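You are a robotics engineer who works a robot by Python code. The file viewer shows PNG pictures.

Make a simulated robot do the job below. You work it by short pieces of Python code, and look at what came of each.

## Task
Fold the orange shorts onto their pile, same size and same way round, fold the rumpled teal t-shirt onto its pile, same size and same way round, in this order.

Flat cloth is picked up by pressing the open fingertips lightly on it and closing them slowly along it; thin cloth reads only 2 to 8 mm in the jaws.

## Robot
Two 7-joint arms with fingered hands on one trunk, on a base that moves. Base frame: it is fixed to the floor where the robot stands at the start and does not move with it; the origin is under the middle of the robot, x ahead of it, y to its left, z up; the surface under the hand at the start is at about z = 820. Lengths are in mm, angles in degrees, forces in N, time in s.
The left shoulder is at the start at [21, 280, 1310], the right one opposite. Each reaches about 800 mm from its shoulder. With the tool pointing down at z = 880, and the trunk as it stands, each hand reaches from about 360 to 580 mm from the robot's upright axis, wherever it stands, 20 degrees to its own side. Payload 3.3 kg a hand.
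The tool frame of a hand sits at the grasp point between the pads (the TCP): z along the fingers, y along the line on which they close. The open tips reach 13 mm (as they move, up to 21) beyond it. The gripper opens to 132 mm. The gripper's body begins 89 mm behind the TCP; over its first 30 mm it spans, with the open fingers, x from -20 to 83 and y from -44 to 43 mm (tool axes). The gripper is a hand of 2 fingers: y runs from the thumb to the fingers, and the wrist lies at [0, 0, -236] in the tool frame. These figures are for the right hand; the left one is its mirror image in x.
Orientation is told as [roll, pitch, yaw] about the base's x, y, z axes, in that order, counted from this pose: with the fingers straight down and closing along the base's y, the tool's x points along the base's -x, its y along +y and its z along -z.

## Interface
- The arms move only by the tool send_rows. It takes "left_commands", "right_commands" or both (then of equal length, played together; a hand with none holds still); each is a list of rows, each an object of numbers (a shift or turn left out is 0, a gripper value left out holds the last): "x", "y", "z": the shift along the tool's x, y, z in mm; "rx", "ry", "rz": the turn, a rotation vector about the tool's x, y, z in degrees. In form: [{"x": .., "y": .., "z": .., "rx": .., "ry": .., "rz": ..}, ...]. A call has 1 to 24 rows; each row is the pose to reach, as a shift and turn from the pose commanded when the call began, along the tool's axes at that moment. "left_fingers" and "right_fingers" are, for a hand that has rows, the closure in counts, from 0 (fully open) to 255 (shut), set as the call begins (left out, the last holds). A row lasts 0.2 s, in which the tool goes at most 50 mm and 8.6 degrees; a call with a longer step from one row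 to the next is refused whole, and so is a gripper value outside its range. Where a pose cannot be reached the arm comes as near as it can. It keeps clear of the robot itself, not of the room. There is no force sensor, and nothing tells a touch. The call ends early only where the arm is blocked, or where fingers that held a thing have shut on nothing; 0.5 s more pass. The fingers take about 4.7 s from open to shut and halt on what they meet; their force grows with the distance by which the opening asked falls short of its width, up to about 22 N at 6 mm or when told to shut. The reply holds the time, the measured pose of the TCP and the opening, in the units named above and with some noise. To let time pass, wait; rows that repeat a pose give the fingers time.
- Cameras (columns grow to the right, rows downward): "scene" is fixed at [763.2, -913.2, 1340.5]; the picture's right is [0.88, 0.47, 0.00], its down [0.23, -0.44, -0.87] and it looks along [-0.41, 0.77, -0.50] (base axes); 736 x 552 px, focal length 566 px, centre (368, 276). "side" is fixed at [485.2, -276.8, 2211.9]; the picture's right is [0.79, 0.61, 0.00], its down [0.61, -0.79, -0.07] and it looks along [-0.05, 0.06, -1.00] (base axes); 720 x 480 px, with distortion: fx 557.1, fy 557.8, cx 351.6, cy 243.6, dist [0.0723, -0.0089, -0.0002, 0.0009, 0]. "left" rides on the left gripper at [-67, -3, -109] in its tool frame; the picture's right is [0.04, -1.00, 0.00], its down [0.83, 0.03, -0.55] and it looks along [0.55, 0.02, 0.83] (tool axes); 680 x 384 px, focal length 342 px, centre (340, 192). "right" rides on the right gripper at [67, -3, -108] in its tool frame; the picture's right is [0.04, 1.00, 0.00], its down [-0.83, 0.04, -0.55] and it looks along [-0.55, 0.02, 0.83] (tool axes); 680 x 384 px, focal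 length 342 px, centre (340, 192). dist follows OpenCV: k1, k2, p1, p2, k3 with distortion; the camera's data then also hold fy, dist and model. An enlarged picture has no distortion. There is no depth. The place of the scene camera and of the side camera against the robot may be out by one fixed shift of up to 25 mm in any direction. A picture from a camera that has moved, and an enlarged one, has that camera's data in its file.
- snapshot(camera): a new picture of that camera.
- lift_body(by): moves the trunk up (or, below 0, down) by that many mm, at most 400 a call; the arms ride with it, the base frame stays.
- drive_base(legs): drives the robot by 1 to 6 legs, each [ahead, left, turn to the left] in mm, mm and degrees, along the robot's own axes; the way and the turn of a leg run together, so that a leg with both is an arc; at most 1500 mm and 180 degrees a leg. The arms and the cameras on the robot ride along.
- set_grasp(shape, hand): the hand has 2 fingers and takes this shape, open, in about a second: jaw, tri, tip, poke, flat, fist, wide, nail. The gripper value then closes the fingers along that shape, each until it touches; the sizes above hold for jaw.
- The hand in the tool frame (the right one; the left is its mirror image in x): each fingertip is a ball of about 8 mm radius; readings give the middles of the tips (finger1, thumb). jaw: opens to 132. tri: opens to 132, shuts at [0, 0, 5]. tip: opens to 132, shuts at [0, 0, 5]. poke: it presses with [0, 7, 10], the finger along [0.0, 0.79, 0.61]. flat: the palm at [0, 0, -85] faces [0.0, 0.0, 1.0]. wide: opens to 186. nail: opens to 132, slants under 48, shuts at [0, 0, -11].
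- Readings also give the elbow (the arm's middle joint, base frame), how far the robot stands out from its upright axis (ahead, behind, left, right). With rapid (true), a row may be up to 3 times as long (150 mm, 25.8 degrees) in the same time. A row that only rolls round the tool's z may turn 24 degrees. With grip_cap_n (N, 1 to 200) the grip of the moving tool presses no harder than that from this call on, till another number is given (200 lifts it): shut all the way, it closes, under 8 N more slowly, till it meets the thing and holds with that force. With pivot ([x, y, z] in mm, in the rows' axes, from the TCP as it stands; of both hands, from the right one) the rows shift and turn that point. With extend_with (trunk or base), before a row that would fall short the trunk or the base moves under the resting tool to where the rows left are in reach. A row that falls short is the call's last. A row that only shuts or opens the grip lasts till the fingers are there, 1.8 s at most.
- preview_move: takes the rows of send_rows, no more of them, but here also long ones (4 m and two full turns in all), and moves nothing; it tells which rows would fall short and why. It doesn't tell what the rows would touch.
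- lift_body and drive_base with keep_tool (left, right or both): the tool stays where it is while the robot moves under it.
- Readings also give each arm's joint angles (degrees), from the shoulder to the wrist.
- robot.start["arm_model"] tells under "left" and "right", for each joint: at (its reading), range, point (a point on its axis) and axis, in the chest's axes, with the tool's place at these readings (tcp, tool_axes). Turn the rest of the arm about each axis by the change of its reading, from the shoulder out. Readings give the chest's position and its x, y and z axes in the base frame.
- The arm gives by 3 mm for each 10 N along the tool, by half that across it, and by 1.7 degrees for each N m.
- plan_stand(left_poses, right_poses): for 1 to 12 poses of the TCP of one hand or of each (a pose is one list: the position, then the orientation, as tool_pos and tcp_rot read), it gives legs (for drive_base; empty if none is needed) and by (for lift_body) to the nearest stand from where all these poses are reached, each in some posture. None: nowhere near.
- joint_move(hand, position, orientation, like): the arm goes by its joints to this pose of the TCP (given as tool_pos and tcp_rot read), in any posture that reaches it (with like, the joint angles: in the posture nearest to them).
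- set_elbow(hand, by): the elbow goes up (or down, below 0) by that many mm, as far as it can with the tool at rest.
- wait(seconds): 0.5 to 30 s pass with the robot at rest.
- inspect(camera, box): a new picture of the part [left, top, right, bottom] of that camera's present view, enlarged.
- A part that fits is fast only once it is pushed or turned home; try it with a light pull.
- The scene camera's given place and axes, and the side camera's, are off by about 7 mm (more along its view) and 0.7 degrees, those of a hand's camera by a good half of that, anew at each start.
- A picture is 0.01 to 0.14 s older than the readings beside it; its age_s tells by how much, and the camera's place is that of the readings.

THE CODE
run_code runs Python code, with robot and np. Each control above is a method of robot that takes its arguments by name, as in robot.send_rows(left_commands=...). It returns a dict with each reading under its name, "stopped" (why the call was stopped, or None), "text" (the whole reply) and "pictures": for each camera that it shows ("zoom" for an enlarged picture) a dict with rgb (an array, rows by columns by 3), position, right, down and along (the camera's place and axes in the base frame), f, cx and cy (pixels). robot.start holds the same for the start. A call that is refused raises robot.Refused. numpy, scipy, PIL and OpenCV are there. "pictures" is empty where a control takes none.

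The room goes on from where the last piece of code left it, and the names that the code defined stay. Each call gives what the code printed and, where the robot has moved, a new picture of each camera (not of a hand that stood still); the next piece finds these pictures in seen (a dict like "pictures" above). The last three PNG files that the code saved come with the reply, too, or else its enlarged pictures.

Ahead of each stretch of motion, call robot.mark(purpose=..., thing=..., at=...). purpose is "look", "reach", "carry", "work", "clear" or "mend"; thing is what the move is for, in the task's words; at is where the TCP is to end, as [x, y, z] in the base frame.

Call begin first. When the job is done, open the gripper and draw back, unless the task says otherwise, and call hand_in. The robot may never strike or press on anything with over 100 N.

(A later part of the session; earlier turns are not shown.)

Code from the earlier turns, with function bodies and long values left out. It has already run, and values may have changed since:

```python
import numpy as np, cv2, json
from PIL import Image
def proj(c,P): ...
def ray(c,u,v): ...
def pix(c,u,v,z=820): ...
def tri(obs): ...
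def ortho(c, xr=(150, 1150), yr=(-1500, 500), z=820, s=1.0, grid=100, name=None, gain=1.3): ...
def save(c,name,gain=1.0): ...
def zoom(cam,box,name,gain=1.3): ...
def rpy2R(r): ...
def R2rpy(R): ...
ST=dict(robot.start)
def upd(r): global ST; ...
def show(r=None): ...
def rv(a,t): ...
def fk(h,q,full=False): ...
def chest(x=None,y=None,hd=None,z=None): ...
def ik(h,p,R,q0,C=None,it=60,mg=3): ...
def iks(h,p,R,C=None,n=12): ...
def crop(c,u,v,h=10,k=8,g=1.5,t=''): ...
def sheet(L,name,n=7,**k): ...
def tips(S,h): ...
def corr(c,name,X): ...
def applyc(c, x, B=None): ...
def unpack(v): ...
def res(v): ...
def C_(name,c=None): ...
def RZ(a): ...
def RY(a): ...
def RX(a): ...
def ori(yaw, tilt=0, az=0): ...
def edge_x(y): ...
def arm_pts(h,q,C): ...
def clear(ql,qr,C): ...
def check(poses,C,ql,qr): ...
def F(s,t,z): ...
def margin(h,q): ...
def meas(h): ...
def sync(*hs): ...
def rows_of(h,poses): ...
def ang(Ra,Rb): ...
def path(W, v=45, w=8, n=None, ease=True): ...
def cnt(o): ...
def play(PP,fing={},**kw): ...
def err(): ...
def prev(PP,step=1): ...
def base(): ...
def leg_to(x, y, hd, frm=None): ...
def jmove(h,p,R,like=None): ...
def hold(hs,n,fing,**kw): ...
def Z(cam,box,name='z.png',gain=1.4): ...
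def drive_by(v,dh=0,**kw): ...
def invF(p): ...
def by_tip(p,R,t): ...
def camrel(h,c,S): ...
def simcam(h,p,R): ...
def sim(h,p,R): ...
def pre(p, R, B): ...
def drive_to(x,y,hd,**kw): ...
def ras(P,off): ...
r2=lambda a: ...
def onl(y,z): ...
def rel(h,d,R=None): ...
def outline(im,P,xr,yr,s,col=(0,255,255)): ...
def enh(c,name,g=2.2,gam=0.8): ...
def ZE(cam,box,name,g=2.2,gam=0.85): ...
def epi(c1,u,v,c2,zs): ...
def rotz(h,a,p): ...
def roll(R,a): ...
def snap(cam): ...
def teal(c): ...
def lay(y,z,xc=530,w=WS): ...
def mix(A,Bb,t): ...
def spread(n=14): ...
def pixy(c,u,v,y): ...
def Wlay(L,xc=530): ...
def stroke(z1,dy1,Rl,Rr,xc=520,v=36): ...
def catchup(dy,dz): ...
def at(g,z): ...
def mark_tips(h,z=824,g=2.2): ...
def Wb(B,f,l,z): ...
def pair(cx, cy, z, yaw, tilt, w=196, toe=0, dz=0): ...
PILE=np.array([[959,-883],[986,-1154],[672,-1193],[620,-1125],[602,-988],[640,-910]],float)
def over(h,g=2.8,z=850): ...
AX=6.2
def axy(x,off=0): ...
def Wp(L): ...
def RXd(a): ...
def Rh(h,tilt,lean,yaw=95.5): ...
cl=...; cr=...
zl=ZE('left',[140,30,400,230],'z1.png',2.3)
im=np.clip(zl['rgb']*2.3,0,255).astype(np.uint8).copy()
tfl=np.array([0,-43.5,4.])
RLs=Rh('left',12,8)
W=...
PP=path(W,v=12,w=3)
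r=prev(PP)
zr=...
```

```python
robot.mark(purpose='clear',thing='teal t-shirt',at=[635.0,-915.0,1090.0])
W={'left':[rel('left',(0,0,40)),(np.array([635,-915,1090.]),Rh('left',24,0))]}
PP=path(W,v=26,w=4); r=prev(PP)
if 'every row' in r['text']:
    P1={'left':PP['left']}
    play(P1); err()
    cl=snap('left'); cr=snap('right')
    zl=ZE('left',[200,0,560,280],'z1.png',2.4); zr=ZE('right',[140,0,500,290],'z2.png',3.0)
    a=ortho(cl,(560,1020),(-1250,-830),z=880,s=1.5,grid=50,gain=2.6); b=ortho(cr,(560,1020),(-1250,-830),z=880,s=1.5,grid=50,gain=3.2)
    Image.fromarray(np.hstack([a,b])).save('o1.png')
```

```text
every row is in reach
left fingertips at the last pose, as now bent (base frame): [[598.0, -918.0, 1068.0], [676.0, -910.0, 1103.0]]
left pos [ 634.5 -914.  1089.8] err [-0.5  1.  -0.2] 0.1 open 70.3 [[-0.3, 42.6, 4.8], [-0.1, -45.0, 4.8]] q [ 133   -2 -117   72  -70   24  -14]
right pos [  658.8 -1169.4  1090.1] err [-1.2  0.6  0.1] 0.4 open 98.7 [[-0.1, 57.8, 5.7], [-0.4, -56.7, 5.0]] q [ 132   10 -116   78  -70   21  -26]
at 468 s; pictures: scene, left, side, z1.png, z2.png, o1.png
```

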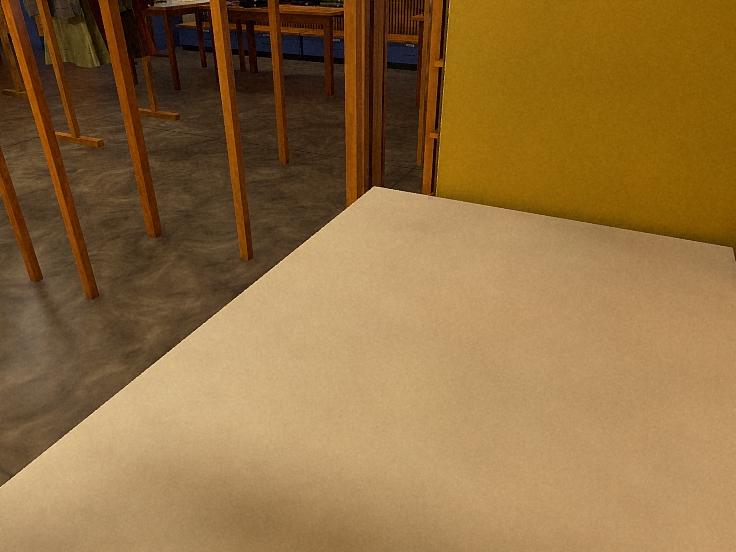

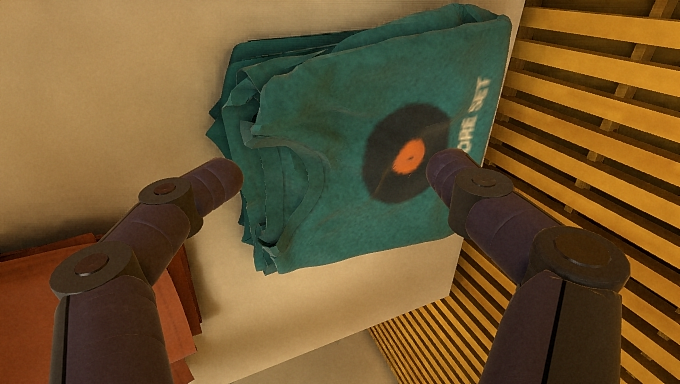

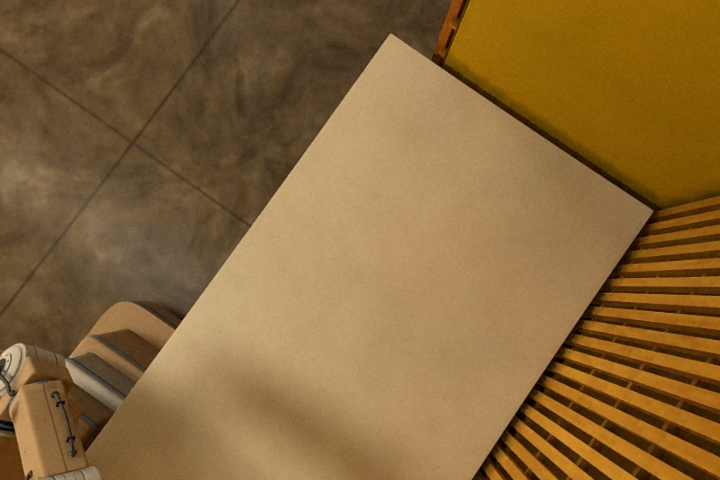

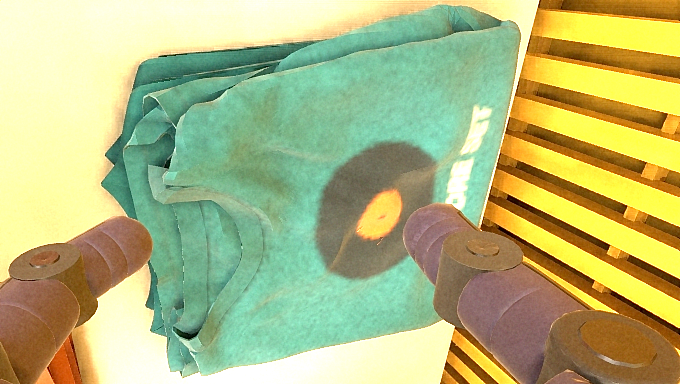

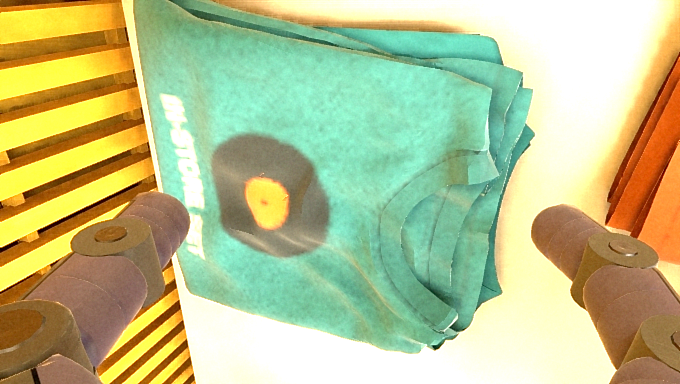

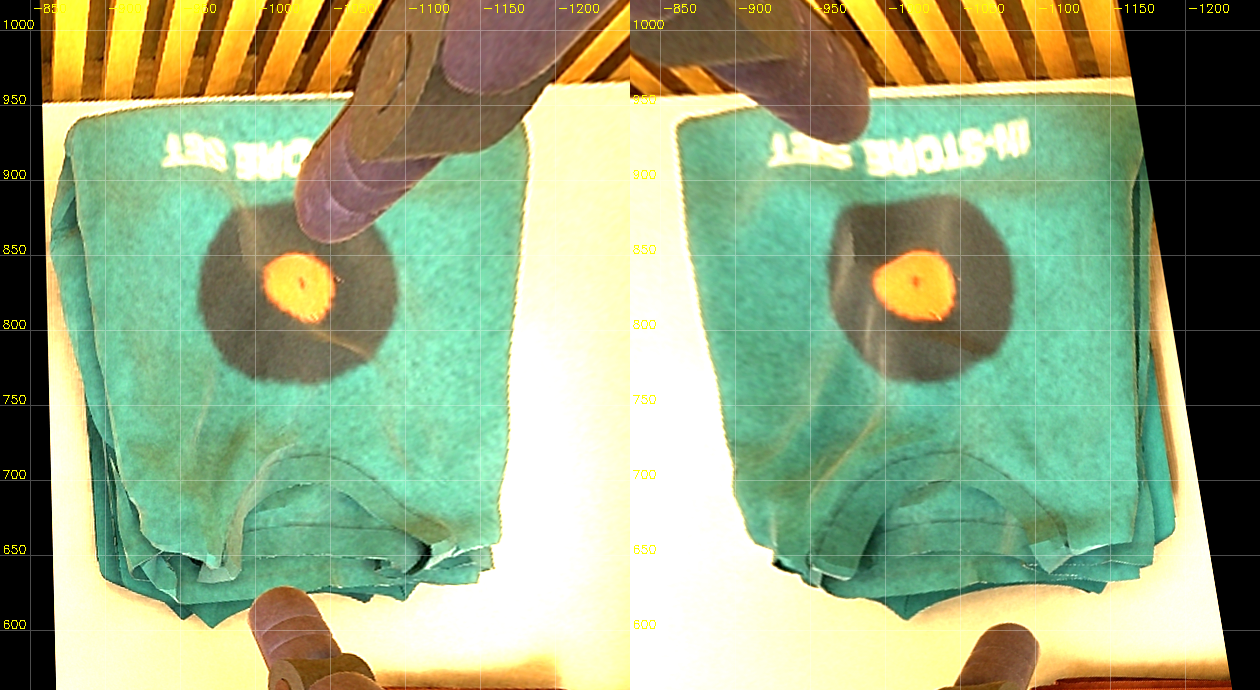

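```python
F={'far left':tri([(zl,519,27),(zr,187,289)]),'record':tri([(zl,380,212),(zr,264,203)]),'right shoulder':tri([(zl,203,374),(zr,491,89)]),
   'right hem':tri([(zl,183,375),(zr,522,73)]),'left collar tip':tri([(zl,148,166),(zr,458,318)]),'left hem':tri([(zl,144,97),(zr,434,350)])}
for k,v in F.items(): print(k,v)
ax=np.array([np.cos(np.radians(AX)),np.sin(np.radians(AX))]); lt=np.array([-ax[1],ax[0]]); c0=np.array([792,-1037.])
def al(p): d=np.array(p[:2])-c0; return np.round([d@ax,d@lt])
print('pile',[al(p) for p in PILE])
print('shirt',{k:al(v[0]) for k,v in F.items()},'left bulge',al(pix(zl,440,6,872)),'far right',al(pix(zr,134,2,885)),'far mid',al(pix(zr,155,150,885)),'hem mid',al(pix(zr,490,235,868)))
robot.mark(purpose='clear',thing='teal t-shirt',at=[405.0,-925.0,1090.0])
drive_by((-230,-11)); show()
cl=snap('left'); cr=snap('right'); enh(cl,'z1.png',2.2,0.9); enh(cr,'z2.png',2.6,0.9)
ortho(cl,(230,1020),(-1450,-830),z=865,s=1.1,grid=50,gain=2.4,name='o1.png')
```

```text
far left (array([ 928.7, -877. ,  889.7]), [array([1.6, 0. ]), array([ 1.1, -0.2])])
record (array([  826.7, -1023.7,   885.2]), [array([1.8, 0.1]), array([ 1.7, -0.1])])
right shoulder (array([  660. , -1163.4,   878.9]), [array([-0.5,  0.1]), array([-0.7, -0.1])])
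right hem (array([  645. , -1173.8,   862.9]), [array([-0.2,  0.1]), array([-0.2, -0. ])])
left collar tip (array([ 633.3, -965.2,  872.2]), [array([-0.9,  0.2]), array([-0.6, -0.1])])
left hem (array([ 640.2, -919.3,  874.2]), [array([ 6.6, -0.5]), array([4.2, 1.1])])
pile [array([183., 135.]), array([ 180., -137.]), array([-136., -142.]), array([-180.,  -69.]), array([-184.,   69.]), array([-137.,  143.])]
shirt {'far left': array([153., 144.]), 'record': array([36.,  9.]), 'right shoulder': array([-145., -111.]), 'right hem': array([-161., -120.]), 'left collar tip': array([-150.,   89.]), 'left hem': array([-138.,  133.])} left bulge [ 86. 164.] far right [ 143. -145.] far mid [158. -19.] hem mid [-163.    0.]
left [405.3, -926.4, 1089.5] [-24.0, 0.0, 95.2] open 70.3 q [133.3, -1.6, -116.6, 72.2, -70.3, 24.3, -13.7] elb [129.0, -788.0, 1361.0]
right [429.0, -1181.9, 1089.8] [-24.0, 0.3, 95.5] open 98.7 q [132.4, 10.5, -115.9, 78.1, -70.0, 20.8, -25.2] elb [157.0, -1343.0, 1358.0]
base [-108.4, -1045.3, 2.6] chest [-99.4, -1046.1, 1177.1] travel [-459.0, 302.0] t 470.0 stopped None
at 470 s; pictures: scene, right, left, side, z1.png, z2.png, o1.png
```

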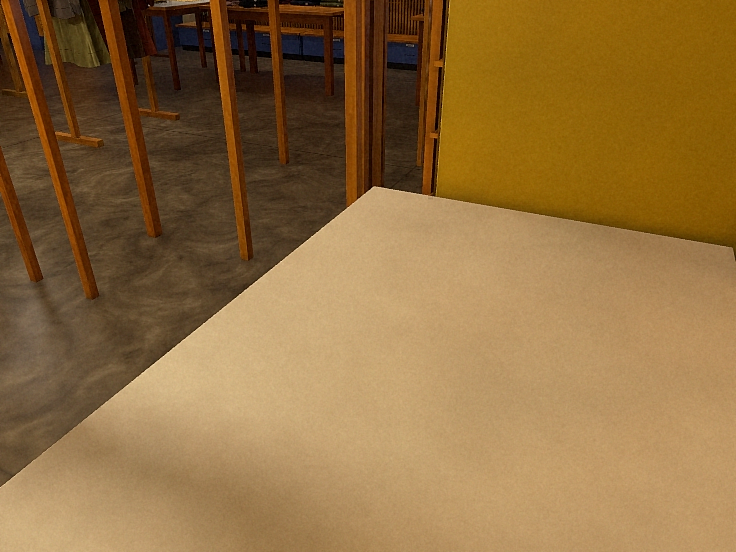

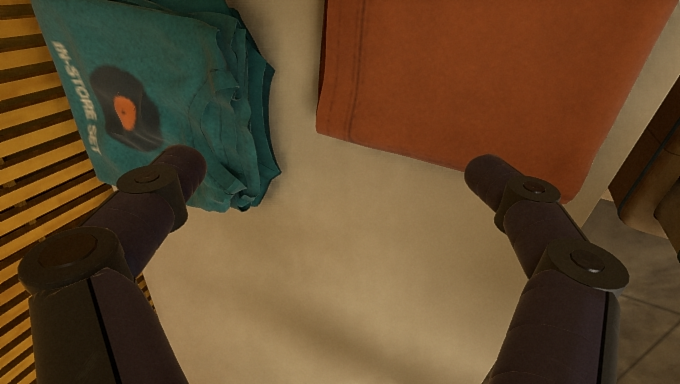

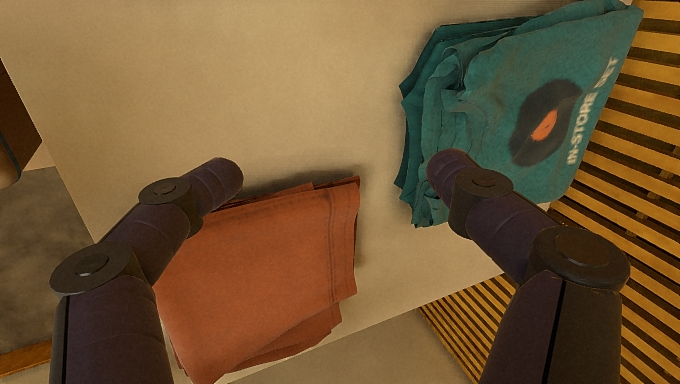

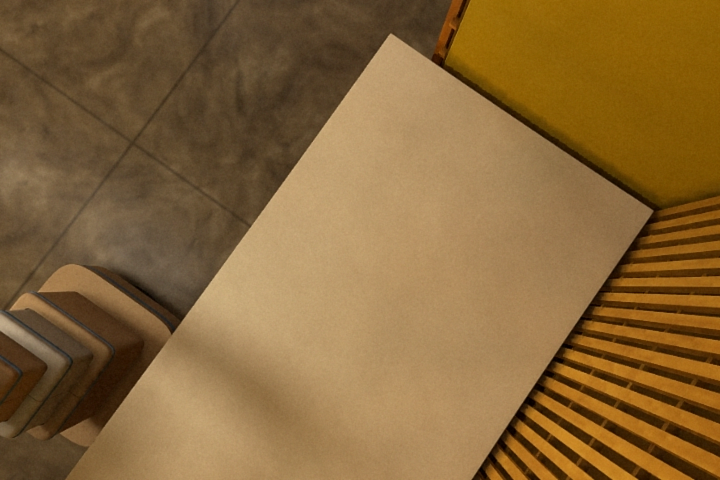

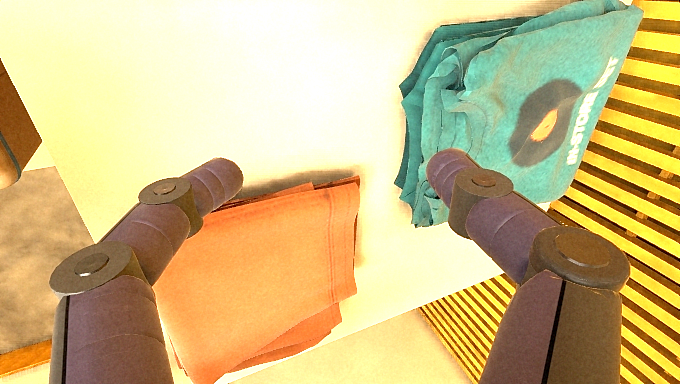

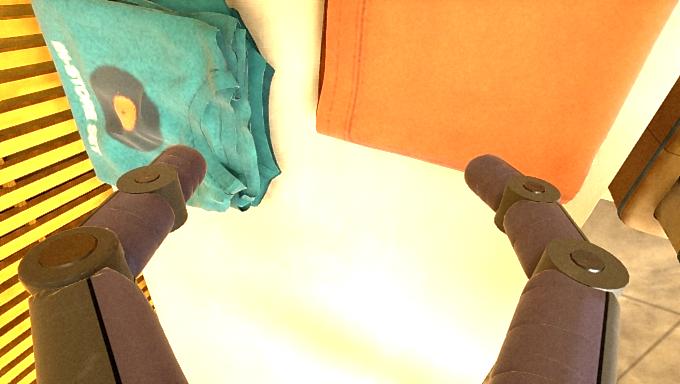

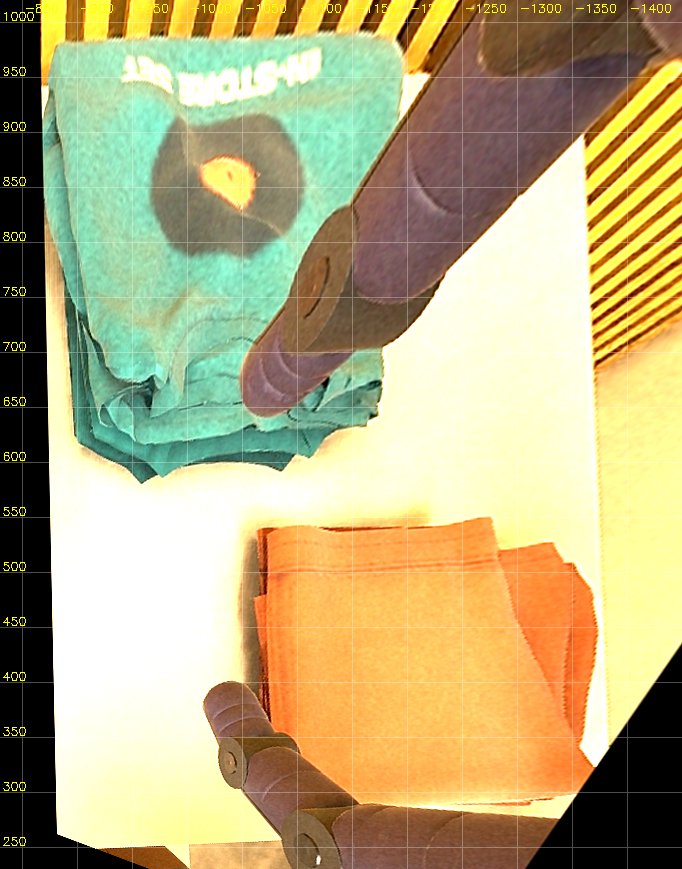

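Request:
hand_in()

```text
Handed in.
```

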